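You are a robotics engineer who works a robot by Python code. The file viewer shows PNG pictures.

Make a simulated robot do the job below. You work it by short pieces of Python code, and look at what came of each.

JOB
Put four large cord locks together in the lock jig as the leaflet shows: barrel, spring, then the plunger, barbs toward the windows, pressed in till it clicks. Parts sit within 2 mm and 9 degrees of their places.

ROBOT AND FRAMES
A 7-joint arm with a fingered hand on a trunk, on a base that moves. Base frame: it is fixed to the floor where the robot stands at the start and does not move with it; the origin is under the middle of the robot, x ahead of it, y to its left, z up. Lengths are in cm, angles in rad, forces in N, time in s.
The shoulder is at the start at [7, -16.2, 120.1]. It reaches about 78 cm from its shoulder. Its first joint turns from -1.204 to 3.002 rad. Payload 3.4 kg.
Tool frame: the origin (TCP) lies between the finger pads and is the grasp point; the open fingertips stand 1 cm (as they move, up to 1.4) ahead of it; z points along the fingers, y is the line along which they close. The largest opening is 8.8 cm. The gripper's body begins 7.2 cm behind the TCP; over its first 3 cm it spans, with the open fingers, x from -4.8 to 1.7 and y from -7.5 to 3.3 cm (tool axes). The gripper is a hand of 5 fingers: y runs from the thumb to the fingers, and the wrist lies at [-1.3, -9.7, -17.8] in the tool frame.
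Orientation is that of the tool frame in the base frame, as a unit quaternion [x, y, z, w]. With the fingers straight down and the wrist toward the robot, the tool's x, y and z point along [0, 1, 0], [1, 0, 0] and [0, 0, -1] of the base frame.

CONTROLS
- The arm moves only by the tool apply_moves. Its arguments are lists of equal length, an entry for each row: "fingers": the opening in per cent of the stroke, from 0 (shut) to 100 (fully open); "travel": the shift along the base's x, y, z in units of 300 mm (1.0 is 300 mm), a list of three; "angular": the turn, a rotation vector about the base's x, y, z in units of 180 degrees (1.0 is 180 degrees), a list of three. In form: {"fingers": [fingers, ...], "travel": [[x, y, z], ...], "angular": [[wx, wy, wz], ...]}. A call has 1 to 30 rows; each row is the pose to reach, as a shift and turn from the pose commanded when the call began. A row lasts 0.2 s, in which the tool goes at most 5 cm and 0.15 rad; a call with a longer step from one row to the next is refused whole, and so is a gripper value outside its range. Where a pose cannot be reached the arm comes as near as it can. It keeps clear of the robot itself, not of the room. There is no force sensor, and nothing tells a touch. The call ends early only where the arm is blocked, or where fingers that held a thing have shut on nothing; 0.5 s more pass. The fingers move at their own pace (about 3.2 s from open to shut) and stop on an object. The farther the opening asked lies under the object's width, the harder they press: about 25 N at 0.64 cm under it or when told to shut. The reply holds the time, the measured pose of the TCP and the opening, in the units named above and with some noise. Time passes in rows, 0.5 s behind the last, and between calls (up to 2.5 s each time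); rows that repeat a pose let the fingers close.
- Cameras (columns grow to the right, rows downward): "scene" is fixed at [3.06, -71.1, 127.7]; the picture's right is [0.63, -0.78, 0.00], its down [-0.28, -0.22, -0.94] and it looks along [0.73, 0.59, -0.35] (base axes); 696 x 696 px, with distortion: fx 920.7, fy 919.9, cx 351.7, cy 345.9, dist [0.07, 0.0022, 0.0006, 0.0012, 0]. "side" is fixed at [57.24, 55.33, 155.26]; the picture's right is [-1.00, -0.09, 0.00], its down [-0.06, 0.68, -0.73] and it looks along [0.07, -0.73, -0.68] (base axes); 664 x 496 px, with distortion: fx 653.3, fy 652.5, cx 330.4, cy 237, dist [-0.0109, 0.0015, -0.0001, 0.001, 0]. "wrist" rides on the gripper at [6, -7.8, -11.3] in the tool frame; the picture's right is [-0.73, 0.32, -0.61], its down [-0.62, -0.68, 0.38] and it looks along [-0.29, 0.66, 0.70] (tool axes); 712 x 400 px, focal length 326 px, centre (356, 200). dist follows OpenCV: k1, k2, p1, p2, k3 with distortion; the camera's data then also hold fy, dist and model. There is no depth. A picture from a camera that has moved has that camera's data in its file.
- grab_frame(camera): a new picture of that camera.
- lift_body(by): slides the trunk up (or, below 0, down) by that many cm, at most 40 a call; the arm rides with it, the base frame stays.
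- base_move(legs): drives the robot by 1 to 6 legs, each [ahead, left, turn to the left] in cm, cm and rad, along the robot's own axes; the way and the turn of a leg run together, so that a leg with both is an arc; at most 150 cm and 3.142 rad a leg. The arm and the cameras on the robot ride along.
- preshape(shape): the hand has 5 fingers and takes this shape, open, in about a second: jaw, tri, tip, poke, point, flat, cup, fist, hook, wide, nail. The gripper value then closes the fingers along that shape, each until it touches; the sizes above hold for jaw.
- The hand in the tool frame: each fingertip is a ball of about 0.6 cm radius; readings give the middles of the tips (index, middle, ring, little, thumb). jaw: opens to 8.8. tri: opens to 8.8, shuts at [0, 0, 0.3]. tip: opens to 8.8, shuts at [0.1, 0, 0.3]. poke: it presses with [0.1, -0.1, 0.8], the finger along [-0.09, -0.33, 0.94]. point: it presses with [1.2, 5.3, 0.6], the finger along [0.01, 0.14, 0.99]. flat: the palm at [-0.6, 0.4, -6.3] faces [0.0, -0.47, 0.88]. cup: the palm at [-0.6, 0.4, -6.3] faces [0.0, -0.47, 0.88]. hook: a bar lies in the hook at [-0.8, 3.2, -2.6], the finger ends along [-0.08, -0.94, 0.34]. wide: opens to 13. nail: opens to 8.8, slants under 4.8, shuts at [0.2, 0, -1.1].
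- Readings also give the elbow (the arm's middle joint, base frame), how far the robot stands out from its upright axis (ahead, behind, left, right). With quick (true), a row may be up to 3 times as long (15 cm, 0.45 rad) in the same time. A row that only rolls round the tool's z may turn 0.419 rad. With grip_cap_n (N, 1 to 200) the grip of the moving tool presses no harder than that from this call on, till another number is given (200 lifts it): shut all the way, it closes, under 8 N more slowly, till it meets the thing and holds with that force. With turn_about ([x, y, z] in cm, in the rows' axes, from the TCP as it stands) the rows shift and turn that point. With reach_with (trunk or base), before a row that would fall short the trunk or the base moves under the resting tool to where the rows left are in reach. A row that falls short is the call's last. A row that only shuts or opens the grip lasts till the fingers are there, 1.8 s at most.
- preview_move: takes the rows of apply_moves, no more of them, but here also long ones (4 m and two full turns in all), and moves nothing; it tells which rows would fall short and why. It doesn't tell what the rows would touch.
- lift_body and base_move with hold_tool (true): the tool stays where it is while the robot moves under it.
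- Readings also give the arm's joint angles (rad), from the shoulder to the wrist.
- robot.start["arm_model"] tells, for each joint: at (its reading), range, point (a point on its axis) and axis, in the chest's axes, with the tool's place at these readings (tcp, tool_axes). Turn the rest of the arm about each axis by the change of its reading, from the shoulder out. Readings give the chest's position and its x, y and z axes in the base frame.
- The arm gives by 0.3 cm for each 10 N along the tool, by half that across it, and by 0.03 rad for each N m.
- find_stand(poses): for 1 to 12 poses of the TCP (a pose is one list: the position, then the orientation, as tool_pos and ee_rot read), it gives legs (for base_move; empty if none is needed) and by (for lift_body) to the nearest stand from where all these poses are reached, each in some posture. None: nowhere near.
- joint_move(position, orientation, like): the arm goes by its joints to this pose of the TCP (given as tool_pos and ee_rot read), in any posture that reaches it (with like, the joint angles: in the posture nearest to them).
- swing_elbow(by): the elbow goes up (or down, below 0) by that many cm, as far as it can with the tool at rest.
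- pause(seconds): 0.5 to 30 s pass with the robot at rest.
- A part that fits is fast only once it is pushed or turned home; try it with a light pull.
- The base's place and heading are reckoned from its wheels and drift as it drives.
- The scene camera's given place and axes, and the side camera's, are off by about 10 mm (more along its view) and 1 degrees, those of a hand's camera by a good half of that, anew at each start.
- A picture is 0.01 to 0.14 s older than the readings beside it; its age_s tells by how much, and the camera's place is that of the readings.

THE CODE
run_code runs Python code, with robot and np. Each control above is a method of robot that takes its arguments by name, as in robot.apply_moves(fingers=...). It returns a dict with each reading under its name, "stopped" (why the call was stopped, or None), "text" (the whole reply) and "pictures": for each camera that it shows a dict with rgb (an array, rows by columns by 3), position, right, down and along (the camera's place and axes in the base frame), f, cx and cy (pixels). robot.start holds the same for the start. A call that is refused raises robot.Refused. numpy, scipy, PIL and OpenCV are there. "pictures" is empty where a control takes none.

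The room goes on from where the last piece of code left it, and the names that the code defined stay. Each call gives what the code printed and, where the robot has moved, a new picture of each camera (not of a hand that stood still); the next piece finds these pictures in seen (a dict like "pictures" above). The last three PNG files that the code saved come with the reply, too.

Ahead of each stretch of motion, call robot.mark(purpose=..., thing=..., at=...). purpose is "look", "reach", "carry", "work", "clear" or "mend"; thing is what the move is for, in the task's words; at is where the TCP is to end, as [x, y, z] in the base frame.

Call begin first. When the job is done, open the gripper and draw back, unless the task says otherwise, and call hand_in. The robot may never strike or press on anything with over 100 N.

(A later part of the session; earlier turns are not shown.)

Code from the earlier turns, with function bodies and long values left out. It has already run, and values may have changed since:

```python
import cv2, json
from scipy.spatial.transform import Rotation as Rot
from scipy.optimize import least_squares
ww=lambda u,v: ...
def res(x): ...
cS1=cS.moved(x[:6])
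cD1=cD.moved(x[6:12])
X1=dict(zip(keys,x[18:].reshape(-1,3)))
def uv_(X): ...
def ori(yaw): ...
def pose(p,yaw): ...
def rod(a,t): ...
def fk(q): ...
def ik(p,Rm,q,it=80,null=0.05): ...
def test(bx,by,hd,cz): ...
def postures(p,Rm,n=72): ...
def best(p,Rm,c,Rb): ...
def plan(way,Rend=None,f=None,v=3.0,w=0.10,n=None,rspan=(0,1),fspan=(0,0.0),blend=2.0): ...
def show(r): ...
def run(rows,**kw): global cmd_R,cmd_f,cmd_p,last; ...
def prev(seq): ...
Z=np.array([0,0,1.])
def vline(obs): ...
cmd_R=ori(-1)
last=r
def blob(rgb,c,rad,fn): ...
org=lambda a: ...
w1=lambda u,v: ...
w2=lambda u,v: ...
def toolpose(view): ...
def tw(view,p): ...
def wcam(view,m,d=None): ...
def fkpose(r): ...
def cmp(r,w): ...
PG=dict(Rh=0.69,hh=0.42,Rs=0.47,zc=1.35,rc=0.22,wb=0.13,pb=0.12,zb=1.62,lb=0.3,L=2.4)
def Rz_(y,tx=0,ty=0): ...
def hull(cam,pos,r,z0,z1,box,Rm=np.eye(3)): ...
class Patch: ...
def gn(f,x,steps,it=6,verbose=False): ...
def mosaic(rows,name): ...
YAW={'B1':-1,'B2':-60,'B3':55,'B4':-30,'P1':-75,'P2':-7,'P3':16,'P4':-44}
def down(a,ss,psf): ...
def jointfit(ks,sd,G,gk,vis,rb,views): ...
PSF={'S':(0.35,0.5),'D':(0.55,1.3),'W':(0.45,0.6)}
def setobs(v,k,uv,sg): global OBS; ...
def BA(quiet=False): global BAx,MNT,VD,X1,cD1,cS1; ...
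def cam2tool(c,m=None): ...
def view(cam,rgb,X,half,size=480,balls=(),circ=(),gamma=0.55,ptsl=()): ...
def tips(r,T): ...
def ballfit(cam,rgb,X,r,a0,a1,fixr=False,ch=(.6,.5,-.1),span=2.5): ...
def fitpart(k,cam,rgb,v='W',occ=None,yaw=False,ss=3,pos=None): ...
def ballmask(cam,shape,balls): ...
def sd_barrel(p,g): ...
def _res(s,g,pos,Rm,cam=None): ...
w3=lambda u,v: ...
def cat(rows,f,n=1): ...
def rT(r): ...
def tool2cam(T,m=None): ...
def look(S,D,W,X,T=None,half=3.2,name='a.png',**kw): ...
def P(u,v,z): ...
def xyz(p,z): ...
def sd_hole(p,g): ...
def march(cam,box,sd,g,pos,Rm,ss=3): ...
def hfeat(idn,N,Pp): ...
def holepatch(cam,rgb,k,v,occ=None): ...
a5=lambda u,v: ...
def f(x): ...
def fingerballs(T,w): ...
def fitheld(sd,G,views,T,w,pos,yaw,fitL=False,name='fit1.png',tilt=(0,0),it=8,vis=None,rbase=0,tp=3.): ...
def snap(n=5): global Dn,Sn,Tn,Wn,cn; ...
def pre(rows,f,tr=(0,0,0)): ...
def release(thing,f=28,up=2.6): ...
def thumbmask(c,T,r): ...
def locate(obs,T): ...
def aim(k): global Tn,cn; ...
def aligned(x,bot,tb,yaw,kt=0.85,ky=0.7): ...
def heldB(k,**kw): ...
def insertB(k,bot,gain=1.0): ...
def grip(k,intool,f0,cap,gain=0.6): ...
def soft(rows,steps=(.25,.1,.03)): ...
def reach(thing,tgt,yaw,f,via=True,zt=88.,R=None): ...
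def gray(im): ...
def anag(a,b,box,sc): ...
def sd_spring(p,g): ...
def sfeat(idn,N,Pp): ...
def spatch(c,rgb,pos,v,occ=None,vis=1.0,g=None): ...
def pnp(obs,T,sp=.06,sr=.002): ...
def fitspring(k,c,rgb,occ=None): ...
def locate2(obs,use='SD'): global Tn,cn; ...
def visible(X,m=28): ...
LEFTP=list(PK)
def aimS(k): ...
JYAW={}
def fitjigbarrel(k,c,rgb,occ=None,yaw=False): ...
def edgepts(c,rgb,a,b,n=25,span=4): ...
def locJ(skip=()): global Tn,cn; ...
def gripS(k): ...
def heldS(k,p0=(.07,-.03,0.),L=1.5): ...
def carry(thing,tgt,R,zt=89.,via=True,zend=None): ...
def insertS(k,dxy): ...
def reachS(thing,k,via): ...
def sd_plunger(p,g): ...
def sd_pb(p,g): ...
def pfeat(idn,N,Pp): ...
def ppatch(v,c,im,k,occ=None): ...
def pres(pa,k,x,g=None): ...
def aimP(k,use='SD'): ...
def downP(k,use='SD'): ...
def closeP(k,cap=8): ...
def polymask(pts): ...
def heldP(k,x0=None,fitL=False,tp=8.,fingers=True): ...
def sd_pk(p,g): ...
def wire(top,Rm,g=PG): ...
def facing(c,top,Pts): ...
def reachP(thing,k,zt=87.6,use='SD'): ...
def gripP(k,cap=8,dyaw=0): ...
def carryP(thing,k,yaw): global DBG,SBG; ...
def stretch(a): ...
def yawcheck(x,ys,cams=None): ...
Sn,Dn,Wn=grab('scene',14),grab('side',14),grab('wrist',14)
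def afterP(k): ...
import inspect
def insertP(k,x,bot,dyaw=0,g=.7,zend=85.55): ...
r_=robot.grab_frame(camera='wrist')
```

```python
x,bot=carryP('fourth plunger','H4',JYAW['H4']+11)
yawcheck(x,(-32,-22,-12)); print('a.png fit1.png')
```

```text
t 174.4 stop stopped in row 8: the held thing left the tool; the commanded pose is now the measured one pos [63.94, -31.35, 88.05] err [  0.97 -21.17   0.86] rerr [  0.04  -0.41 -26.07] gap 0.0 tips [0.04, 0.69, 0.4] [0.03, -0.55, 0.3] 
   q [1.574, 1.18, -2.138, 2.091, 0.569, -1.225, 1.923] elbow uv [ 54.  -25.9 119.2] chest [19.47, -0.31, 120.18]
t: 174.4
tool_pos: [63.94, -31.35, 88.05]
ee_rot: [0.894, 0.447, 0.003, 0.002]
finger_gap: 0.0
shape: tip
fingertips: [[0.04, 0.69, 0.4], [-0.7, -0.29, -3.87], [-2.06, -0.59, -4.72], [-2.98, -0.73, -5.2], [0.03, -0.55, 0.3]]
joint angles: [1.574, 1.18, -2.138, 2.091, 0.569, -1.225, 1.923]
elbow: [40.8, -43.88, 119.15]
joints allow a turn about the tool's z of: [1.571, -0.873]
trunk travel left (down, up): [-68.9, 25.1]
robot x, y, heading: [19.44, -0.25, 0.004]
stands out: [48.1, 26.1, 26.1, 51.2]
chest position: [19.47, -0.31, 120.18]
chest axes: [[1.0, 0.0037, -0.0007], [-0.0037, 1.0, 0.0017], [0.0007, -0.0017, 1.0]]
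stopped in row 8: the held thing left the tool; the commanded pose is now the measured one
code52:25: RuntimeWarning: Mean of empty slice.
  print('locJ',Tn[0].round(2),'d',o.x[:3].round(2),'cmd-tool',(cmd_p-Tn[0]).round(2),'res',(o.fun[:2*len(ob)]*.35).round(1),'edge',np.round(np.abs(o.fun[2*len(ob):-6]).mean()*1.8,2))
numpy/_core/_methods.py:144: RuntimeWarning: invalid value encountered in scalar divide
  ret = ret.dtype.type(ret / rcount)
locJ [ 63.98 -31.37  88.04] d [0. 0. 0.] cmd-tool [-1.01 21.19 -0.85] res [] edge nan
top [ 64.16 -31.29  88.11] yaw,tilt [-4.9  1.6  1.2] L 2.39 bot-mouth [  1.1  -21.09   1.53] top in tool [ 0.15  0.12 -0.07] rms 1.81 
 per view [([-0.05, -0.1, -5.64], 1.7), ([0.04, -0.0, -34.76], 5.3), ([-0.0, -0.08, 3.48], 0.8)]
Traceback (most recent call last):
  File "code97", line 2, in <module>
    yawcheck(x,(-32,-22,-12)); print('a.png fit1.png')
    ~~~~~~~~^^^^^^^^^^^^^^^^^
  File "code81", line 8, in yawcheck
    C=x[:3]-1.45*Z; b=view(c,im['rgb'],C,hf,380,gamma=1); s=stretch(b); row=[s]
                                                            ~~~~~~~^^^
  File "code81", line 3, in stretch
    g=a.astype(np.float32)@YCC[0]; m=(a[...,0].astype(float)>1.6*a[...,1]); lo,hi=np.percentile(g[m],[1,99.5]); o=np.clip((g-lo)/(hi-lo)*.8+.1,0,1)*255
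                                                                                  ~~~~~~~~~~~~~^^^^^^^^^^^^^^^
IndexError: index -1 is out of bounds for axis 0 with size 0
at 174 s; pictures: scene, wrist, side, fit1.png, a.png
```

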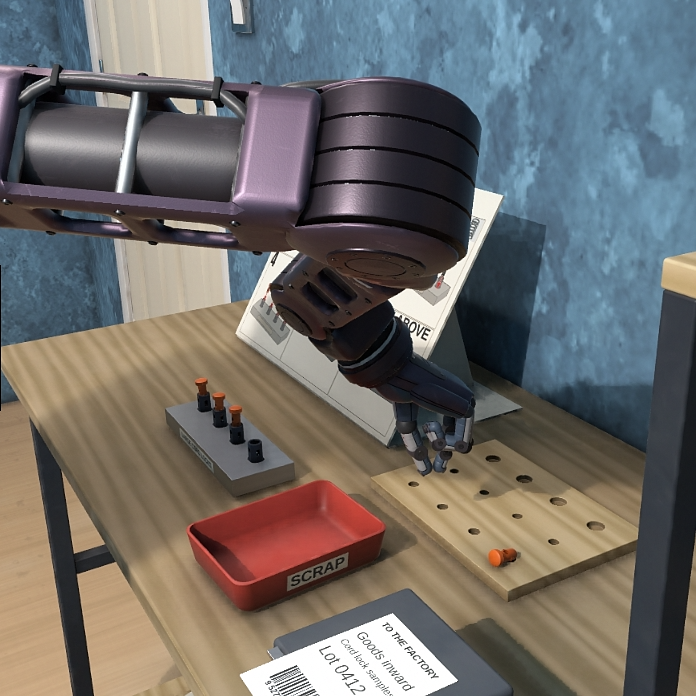

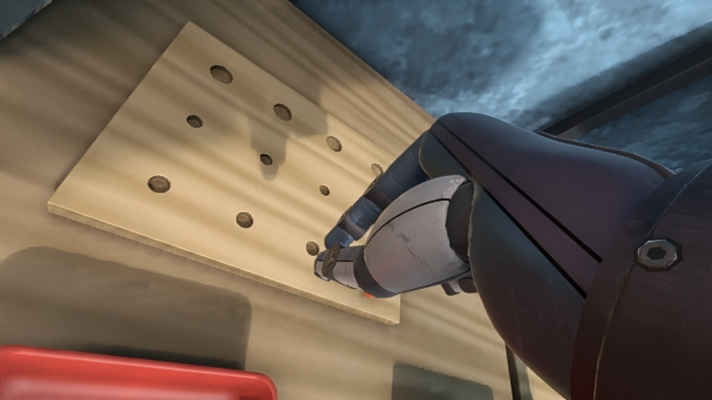

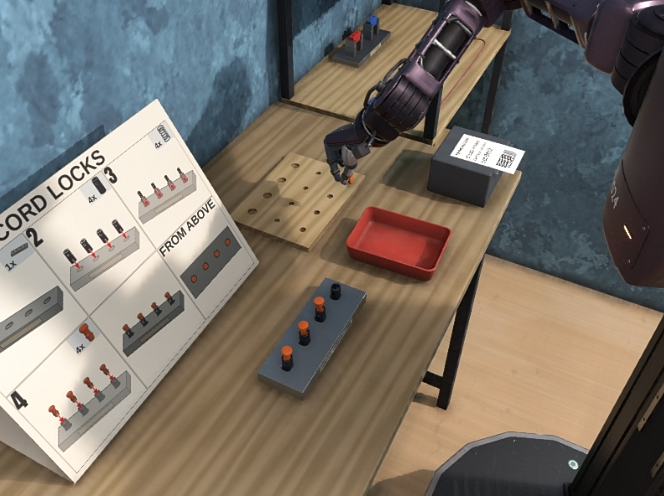

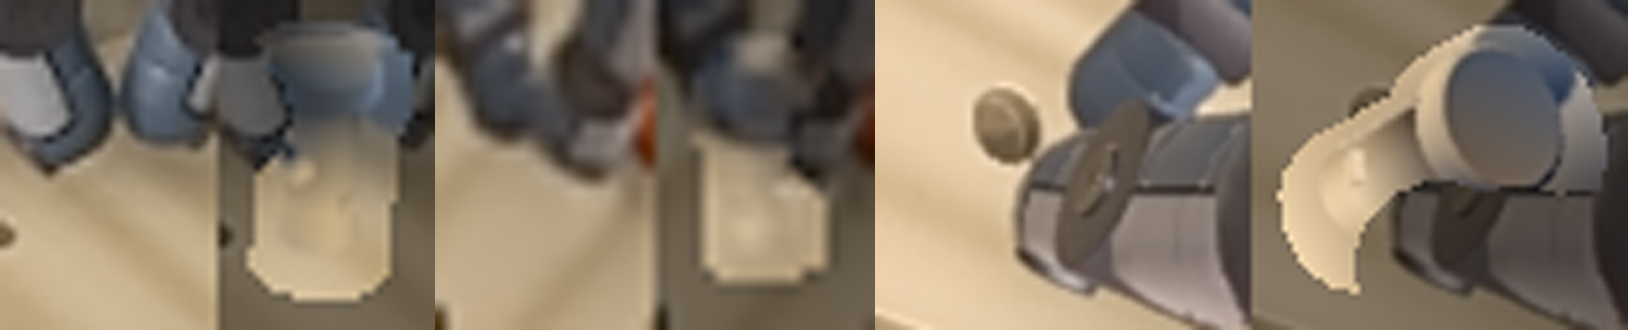

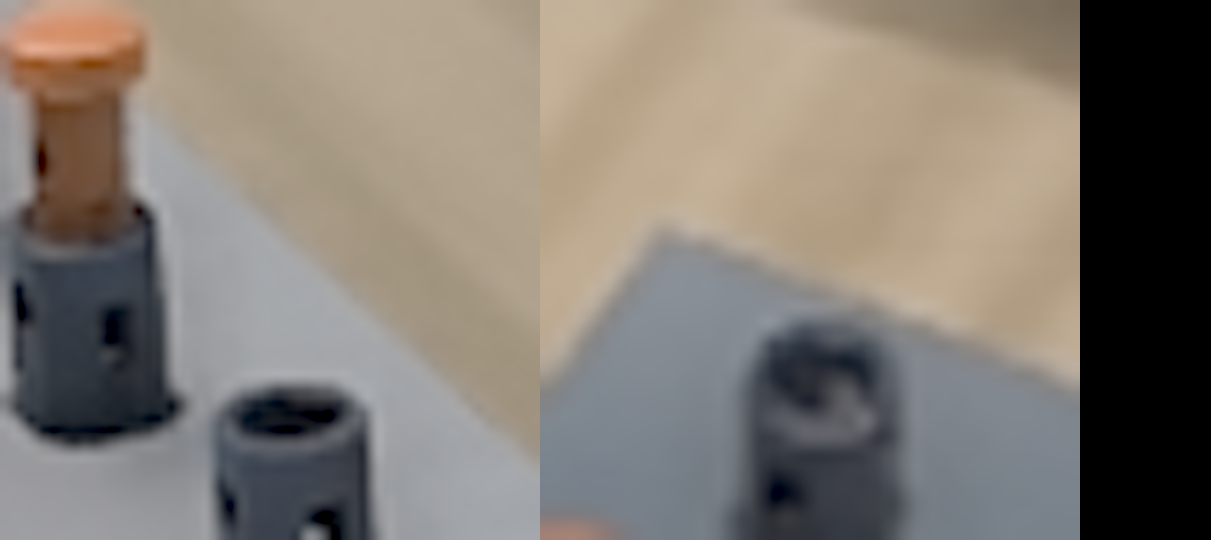

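```python
cmd_p=np.array(last['tool_pos'],float); cmd_R=Rot.from_quat(last['ee_rot'])
Sa=Sn; snap(8)
look(Sn,Dn,Wn,X1['P4']+[-.8,0,-1.0],Tn,half=2.6,name='a.png')
look(Sa,Dn,Wn,X1['P4']+[-.8,0,-1.0],Tn,half=2.6,name='b.png')
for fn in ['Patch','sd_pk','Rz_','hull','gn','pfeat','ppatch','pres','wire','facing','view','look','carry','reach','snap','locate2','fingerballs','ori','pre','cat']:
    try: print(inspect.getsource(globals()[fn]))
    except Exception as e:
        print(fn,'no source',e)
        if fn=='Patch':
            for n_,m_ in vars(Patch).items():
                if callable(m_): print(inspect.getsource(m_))
print(PG)
```

```text
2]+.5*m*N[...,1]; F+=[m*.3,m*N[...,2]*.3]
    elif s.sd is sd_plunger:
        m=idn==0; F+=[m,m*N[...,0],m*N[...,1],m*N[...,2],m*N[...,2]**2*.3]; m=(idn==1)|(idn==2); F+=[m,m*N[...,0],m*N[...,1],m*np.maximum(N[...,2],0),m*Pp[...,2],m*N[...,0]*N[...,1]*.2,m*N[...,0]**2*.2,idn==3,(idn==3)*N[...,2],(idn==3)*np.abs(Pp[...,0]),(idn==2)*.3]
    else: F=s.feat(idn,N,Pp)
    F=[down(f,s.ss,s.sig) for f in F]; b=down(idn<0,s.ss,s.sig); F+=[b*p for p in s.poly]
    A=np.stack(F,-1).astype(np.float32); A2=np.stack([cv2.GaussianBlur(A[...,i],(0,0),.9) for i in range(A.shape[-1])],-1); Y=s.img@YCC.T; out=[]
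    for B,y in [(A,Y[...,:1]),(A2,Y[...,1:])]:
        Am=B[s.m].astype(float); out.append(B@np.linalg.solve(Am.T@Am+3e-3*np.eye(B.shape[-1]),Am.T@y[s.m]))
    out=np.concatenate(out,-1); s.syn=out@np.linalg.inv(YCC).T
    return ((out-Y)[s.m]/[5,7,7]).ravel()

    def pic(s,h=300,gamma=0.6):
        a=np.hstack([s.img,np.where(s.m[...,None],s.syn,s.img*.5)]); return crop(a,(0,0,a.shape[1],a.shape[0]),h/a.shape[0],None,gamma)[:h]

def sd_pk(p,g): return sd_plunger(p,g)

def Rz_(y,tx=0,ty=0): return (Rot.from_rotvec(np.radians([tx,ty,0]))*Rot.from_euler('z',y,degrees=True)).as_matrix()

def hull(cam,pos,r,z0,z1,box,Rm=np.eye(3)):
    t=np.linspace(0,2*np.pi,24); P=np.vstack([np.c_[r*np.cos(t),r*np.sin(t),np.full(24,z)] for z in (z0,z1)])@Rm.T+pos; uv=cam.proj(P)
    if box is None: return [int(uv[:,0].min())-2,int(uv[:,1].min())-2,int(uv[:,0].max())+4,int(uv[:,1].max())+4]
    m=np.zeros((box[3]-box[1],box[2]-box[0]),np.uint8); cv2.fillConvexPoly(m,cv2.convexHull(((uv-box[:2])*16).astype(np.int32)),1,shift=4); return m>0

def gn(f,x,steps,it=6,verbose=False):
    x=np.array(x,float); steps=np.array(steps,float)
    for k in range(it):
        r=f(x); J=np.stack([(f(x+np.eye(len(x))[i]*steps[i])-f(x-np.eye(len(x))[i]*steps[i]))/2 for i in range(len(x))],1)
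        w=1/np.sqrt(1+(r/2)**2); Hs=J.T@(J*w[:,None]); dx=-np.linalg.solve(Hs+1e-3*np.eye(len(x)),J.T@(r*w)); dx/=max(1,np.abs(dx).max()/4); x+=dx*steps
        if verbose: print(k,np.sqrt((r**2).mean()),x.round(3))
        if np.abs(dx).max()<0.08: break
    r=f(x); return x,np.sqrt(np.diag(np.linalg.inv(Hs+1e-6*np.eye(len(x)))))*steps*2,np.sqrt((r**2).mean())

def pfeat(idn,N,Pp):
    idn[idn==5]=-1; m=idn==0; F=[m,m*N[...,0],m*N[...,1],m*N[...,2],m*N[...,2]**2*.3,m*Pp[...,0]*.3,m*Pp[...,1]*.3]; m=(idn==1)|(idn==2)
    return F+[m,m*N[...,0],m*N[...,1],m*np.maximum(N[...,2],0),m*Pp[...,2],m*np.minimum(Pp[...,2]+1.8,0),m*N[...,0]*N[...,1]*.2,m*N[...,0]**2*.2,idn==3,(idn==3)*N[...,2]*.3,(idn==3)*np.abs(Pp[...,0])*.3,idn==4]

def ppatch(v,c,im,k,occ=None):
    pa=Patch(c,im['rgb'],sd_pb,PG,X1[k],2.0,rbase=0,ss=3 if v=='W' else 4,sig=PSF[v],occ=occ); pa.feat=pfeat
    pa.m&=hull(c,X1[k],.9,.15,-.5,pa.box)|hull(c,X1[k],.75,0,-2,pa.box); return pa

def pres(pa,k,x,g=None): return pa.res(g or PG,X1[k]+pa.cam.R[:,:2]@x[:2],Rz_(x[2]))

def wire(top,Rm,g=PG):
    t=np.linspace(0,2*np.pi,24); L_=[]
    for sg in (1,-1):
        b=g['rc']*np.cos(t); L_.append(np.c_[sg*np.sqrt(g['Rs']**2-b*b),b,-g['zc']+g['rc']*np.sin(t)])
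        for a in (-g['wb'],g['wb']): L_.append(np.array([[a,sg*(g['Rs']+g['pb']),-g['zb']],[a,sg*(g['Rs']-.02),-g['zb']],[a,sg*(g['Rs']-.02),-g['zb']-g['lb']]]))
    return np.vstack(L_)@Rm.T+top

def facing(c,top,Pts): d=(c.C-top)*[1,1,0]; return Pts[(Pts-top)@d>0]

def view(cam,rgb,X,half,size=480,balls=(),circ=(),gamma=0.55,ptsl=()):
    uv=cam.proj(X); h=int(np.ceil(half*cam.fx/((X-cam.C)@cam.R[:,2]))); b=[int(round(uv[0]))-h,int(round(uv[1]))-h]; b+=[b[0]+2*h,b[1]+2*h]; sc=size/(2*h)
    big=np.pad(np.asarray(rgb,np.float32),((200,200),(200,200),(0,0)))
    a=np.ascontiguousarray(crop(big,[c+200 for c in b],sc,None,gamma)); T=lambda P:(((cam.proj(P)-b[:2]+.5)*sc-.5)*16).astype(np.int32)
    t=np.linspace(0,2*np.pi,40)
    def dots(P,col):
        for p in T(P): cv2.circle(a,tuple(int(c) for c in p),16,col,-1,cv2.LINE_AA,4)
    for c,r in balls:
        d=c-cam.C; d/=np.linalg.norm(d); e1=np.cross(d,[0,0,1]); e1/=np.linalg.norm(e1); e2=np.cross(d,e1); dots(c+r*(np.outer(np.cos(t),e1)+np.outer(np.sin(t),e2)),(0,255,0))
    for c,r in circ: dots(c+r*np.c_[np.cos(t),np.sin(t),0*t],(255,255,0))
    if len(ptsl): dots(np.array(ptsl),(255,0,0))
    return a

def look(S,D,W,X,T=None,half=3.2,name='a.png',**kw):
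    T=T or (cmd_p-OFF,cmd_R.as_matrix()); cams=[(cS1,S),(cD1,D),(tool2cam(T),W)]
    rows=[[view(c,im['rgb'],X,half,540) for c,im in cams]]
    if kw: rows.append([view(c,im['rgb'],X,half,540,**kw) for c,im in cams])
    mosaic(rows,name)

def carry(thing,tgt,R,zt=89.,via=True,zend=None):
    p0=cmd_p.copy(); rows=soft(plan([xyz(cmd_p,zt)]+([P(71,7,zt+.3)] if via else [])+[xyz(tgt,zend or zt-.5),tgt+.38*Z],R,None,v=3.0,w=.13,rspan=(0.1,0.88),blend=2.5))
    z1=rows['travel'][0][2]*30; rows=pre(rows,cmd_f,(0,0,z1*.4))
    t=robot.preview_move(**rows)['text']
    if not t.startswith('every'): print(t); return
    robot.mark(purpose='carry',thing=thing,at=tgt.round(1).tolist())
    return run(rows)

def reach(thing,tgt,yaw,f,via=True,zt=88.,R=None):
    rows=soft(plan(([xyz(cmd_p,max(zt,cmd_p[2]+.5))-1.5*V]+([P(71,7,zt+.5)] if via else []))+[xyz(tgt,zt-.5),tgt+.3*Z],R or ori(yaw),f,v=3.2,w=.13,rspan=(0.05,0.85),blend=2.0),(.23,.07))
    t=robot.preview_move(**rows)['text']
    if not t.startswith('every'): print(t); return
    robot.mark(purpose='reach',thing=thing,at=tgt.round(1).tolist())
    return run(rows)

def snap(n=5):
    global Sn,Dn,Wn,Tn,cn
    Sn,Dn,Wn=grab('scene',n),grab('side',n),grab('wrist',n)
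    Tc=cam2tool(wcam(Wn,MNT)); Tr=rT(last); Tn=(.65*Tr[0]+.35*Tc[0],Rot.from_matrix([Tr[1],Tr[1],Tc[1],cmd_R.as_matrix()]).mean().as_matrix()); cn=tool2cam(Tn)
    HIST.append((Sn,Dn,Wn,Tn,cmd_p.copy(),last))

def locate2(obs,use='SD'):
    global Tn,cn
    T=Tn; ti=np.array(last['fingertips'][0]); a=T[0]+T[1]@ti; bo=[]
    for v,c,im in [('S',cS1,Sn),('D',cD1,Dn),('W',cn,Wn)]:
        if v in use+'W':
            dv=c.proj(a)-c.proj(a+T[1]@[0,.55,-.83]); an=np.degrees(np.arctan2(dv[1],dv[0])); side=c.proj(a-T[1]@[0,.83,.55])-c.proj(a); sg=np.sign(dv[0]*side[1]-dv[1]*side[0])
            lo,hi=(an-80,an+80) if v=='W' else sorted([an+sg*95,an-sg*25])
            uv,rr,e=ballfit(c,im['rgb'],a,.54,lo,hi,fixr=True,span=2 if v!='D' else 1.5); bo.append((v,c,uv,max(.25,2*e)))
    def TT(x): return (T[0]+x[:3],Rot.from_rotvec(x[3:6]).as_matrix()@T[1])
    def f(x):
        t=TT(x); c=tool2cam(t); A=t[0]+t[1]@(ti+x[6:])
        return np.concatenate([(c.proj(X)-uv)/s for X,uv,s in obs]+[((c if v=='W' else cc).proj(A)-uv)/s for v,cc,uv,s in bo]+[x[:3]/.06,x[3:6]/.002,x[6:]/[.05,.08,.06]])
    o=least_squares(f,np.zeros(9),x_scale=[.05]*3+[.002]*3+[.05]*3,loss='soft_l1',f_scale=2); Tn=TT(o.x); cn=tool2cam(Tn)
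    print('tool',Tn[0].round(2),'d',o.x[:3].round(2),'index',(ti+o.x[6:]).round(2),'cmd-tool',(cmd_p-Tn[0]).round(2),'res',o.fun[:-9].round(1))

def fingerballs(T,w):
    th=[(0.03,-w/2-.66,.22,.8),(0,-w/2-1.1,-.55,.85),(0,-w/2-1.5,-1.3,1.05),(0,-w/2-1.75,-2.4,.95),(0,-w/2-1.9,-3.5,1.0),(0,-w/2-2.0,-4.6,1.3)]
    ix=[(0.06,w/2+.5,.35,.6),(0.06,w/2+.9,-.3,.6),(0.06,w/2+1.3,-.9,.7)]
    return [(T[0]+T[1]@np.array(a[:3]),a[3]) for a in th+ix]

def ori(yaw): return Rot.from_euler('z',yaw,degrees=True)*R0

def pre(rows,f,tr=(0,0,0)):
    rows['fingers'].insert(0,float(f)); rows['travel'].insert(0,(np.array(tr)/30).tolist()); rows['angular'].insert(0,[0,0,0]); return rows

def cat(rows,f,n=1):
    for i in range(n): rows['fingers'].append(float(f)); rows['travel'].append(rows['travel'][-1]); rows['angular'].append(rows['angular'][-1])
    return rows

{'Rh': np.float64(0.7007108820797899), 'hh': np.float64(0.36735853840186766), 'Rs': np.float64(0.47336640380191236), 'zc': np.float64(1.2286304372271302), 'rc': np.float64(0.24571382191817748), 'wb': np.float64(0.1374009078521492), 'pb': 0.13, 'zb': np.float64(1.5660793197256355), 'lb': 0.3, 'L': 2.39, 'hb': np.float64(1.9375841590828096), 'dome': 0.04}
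at 174 s; pictures: a.png, b.png
```

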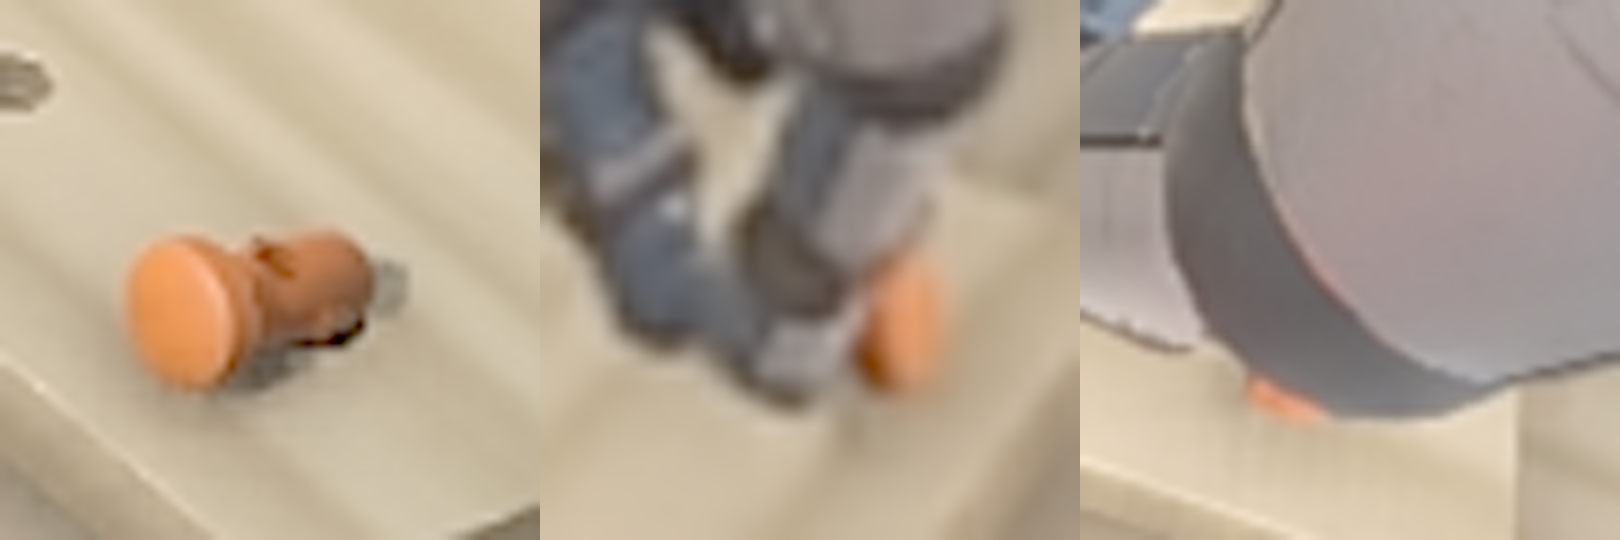

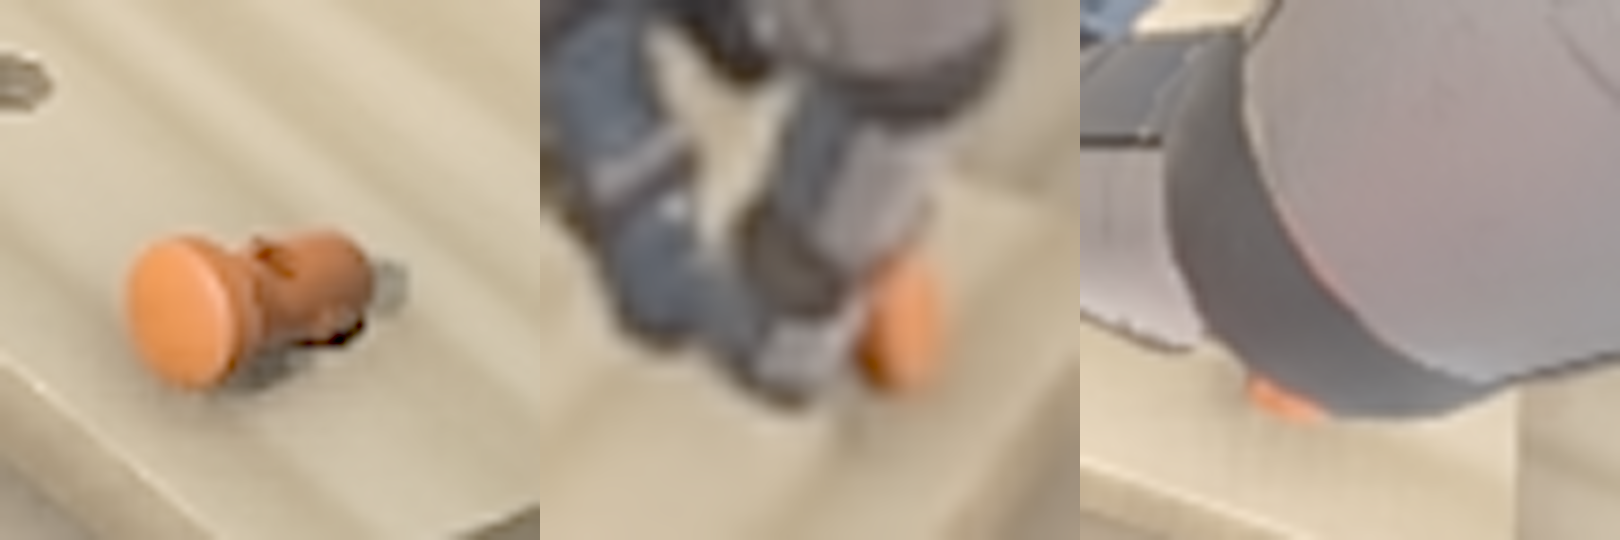

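```python
ZB=X1['P4'][2]-PG['hb']; print('board z',ZB)
def Rlie(az,slope,roll):
    # local -z (head->tip) points along azimuth az, sloping down; local x (cord hole) up at roll 0
    a=np.radians(az); s=np.radians(slope); ax=np.array([np.cos(a)*np.cos(s),np.sin(a)*np.cos(s),-np.sin(s)]); z=-ax; x=Z-z*(z@Z); x/=np.linalg.norm(x); y=np.cross(z,x)
    return np.c_[x,y,z]@Rot.from_euler('z',roll,degrees=True).as_matrix()
def toplie(y): s=np.radians(y[3]); return np.array([y[0],y[1],ZB+.70*np.cos(s)+.36*np.sin(s)])
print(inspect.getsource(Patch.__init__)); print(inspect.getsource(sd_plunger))
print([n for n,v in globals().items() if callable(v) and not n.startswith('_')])
print(robot.start['arm_model'])
```

```text
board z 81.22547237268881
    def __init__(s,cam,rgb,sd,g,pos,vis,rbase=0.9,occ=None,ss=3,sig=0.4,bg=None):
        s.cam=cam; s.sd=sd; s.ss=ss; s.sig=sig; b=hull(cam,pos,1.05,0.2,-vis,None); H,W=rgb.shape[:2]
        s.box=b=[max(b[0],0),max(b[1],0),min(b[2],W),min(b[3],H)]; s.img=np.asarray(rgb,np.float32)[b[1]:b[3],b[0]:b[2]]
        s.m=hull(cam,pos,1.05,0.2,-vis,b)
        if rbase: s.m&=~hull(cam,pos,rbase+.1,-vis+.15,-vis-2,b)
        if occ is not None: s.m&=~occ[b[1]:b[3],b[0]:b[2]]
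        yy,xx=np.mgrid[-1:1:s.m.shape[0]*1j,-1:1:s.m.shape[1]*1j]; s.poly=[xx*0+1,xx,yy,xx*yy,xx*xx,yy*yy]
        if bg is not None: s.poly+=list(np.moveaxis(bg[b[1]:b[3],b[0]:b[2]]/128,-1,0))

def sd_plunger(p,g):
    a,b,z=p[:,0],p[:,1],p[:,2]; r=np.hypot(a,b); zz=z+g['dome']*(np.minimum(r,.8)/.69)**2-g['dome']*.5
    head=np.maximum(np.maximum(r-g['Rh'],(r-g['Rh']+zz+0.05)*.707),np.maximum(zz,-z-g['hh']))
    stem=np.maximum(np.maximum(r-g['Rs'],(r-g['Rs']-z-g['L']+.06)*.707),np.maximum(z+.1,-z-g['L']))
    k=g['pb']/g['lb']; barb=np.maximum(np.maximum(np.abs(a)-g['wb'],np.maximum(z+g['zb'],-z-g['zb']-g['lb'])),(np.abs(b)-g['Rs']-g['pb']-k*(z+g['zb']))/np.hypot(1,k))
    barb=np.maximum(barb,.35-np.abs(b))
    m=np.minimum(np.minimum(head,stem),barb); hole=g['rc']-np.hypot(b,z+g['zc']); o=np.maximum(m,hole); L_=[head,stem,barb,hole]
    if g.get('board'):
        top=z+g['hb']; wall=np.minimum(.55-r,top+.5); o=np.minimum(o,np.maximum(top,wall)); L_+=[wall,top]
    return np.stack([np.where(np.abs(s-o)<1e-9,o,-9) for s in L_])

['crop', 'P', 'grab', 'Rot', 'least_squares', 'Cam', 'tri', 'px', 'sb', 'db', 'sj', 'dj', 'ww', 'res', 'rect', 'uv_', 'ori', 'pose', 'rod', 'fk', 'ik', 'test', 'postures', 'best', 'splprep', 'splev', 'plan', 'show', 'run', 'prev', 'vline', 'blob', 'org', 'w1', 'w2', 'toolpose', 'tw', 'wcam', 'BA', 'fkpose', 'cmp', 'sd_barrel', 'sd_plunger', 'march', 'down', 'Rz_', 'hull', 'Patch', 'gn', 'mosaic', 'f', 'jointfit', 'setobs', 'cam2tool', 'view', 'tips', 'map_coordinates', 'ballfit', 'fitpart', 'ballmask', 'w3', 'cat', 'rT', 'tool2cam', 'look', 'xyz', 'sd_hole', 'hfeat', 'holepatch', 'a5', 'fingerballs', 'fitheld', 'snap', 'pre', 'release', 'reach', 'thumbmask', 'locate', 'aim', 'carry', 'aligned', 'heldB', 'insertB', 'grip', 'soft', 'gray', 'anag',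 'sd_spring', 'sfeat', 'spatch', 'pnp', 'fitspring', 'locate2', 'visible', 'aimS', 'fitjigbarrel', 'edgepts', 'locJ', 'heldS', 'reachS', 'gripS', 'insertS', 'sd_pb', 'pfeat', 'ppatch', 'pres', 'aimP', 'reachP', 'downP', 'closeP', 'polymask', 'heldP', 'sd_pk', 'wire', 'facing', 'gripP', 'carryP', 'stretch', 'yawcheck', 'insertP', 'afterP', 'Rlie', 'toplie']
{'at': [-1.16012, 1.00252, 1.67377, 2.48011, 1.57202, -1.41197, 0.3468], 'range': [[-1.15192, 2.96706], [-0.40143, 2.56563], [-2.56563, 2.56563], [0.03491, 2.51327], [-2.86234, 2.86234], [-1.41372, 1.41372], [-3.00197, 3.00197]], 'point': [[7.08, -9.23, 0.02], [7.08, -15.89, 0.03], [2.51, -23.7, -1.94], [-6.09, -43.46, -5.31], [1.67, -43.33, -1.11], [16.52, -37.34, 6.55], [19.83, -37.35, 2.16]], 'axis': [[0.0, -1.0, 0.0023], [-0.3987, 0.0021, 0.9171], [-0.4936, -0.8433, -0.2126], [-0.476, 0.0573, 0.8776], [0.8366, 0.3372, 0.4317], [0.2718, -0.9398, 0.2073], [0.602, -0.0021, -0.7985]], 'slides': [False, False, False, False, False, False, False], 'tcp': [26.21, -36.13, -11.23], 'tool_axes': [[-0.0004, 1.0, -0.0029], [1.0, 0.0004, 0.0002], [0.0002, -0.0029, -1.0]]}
at 174 s; pictures: none, as the robot has not moved
```

```python
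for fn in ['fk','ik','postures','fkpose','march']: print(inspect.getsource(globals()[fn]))
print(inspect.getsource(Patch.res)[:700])
def gpatch(v,c,rgb,top,Rm,occ=None,bg=None,mg=.25):
    pa=Patch.__new__(Patch); pa.cam=c; pa.sd=sd_pk; pa.ss=4 if v!='W' else 3; pa.sig=PSF[v]; pa.feat=pfeat
    b=hull(c,top,1.05,.3,-2.7,None,Rm); H,W=rgb.shape[:2]; pa.box=b=[max(b[0],0),max(b[1],0),min(b[2],W),min(b[3],H)]; pa.img=np.asarray(rgb,np.float32)[b[1]:b[3],b[0]:b[2]]
    pa.m=hull(c,top,.7+mg,mg,-.37-mg,b,Rm)|hull(c,top,.5+mg,0,-2.39-mg,b,Rm)
    if occ is not None: pa.m&=~occ[b[1]:b[3],b[0]:b[2]]
    yy,xx=np.mgrid[-1:1:pa.m.shape[0]*1j,-1:1:pa.m.shape[1]*1j]; pa.poly=[xx*0+1,xx,yy,xx*yy,xx*xx,yy*yy]
    if bg is not None: pa.poly+=list(np.moveaxis(bg[b[1]:b[3],b[0]:b[2]]/128,-1,0))
    return pa
def outline(top,Rm):
    t=np.linspace(0,2*np.pi,30); return np.vstack([np.c_[r*np.cos(t),r*np.sin(t),0*t+z] for r,z in [(.68,-.02),(.47,-2.37)]])@Rm.T+top
uv0=cS1.proj(X1['P4']+[-.8,0,-1.0])
y=np.array([62.5,-39.3,0,7,0.]); 
o=least_squares(lambda a:cS1.proj(toplie(np.r_[a,y[2:]]))-(uv0+(np.array([178,318])-270)/540*60),y[:2]); y[:2]=o.x
for rep in range(3):
    pa=gpatch('S',cS1,Sn['rgb'],toplie(y),Rlie(*y[2:]))
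    y,s,e=gn(lambda y:pa.res(PG,toplie(y),Rlie(*y[2:])),y,[.03,.03,1.5,1.5,4],it=10); print(y.round(2),s.round(2),e)
YL=y.copy()
mosaic([[pa.pic(400,.8)],[view(cS1,Sn['rgb'],toplie(y)+[1.2,0,0],2,600,gamma=.9),view(cS1,Sn['rgb'],toplie(y)+[1.2,0,0],2,600,gamma=.9,balls=[(p,.001) for p in np.vstack([wire(toplie(y),Rlie(*y[2:])),outline(toplie(y),Rlie(*y[2:]))])],circ=[(xyz(X1['P4'],ZB),.58)])]],'a.png')
```

```text
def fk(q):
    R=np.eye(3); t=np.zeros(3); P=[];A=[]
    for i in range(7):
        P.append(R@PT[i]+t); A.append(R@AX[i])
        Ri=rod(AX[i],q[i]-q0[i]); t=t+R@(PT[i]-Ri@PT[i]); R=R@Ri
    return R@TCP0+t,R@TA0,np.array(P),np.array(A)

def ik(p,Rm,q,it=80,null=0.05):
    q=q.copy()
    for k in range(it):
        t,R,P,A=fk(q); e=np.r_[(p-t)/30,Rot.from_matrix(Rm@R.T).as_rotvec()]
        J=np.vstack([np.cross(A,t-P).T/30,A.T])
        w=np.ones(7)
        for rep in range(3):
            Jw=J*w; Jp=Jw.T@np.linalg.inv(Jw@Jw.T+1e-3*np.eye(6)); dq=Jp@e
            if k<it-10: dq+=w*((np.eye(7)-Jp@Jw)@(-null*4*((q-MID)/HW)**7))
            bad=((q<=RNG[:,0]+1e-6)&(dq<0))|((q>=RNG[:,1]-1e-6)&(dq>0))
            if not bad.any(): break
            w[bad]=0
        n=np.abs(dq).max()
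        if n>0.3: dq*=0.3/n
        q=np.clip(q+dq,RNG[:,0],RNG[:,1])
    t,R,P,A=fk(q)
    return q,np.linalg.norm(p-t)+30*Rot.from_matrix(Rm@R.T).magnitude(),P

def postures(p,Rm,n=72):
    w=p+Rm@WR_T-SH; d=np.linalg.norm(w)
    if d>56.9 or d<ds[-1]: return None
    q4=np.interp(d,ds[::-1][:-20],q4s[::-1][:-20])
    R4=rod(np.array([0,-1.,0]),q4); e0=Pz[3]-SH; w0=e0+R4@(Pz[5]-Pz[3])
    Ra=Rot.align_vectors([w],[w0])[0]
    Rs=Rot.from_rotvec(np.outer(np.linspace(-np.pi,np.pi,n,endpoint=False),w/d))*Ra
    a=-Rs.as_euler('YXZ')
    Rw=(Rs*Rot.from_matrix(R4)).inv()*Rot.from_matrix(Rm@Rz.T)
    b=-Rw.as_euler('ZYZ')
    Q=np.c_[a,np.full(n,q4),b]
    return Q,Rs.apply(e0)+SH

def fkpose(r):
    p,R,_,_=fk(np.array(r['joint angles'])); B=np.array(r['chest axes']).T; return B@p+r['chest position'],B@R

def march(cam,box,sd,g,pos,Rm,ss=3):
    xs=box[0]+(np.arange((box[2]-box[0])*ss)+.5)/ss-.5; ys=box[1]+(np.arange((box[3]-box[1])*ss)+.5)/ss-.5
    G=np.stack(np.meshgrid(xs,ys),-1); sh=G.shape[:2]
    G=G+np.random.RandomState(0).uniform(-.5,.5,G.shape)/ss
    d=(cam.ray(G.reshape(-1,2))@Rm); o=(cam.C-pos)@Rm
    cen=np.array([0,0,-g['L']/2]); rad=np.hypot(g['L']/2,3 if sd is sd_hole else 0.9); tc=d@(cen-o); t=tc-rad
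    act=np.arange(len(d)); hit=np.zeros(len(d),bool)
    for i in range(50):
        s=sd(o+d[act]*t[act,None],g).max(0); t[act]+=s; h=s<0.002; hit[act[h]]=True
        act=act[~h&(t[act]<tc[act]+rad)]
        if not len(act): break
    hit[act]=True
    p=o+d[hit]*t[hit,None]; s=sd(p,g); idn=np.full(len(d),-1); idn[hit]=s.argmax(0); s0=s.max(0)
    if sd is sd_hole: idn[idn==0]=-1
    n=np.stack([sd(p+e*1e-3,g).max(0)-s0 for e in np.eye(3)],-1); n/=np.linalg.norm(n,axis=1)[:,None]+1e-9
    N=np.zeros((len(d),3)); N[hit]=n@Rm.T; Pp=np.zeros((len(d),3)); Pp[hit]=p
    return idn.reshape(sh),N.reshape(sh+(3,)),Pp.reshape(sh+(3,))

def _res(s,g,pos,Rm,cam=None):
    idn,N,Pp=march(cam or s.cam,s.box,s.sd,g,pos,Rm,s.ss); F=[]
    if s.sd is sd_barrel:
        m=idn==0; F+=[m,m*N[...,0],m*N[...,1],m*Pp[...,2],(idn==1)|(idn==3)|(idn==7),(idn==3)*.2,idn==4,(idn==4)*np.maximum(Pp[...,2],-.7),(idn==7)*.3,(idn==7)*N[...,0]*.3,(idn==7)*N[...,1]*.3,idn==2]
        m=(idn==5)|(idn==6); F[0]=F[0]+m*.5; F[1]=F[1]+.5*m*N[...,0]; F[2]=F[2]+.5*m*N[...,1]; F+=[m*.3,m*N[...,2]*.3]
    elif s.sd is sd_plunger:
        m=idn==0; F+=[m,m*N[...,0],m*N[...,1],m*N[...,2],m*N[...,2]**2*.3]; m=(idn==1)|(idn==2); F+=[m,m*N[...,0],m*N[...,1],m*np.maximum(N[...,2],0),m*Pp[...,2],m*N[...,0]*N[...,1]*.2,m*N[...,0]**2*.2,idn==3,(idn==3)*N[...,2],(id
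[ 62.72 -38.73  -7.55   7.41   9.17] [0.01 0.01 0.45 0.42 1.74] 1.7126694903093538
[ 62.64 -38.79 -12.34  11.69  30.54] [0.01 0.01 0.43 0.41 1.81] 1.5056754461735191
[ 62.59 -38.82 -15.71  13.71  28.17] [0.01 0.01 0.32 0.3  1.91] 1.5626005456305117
at 174 s; pictures: a.png
```

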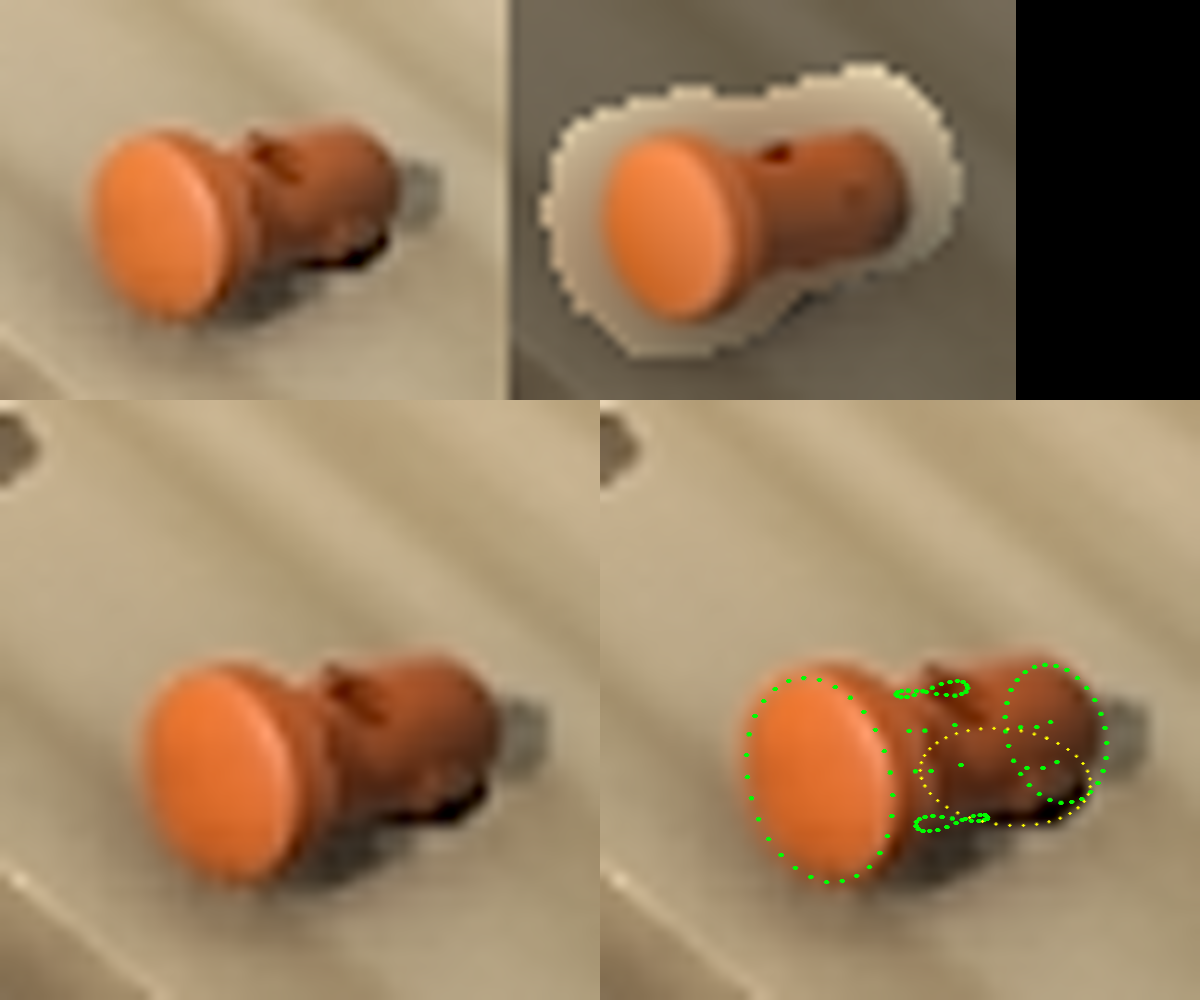

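```python
rows_=[]
for r0 in [-5,-20]:
    y=np.r_[YL[:2],-13,10,r0]
    for rep in range(2):
        pa=gpatch('S',cS1,Sn['rgb'],toplie(y),Rlie(*y[2:]),mg=.15)
        pa.poly.append(cv2.GaussianBlur(hull(cS1,xyz(X1['P4'],ZB),.55,0,-.01,pa.box).astype(np.float32),(0,0),.7))
        y,s,e=gn(lambda y:pa.res(PG,toplie(y),Rlie(*y[2:])),y,[.03,.03,1.5,1.5,4],it=10); print(y.round(2),s.round(2),e)
    rows_.append([pa.pic(400,.8),view(cS1,Sn['rgb'],toplie(y)+[1.2,0,0],1.6,400,gamma=.9,balls=[(p,.001) for p in np.vstack([wire(toplie(y),Rlie(*y[2:])),outline(toplie(y),Rlie(*y[2:]))])]),view(cD1,Dn['rgb'],toplie(y),1.6,400,gamma=.9,balls=[(p,.001) for p in outline(toplie(y),Rlie(*y[2:]))])])
mosaic(rows_,'a.png')
```

```text
[ 62.59 -38.81 -15.    12.46 -16.77] [0.01 0.01 0.34 0.33 1.23] 1.1226587986633463
[ 62.6  -38.81 -15.16  12.62 -16.05] [0.01 0.01 0.33 0.33 1.29] 1.291191560926716
[ 62.6  -38.81 -15.    12.45 -16.78] [0.01 0.01 0.34 0.32 1.19] 1.1124162274259362
[ 62.6  -38.81 -15.14  12.62 -16.01] [0.01 0.01 0.32 0.33 1.26] 1.2889854913111773
at 174 s; pictures: a.png
```

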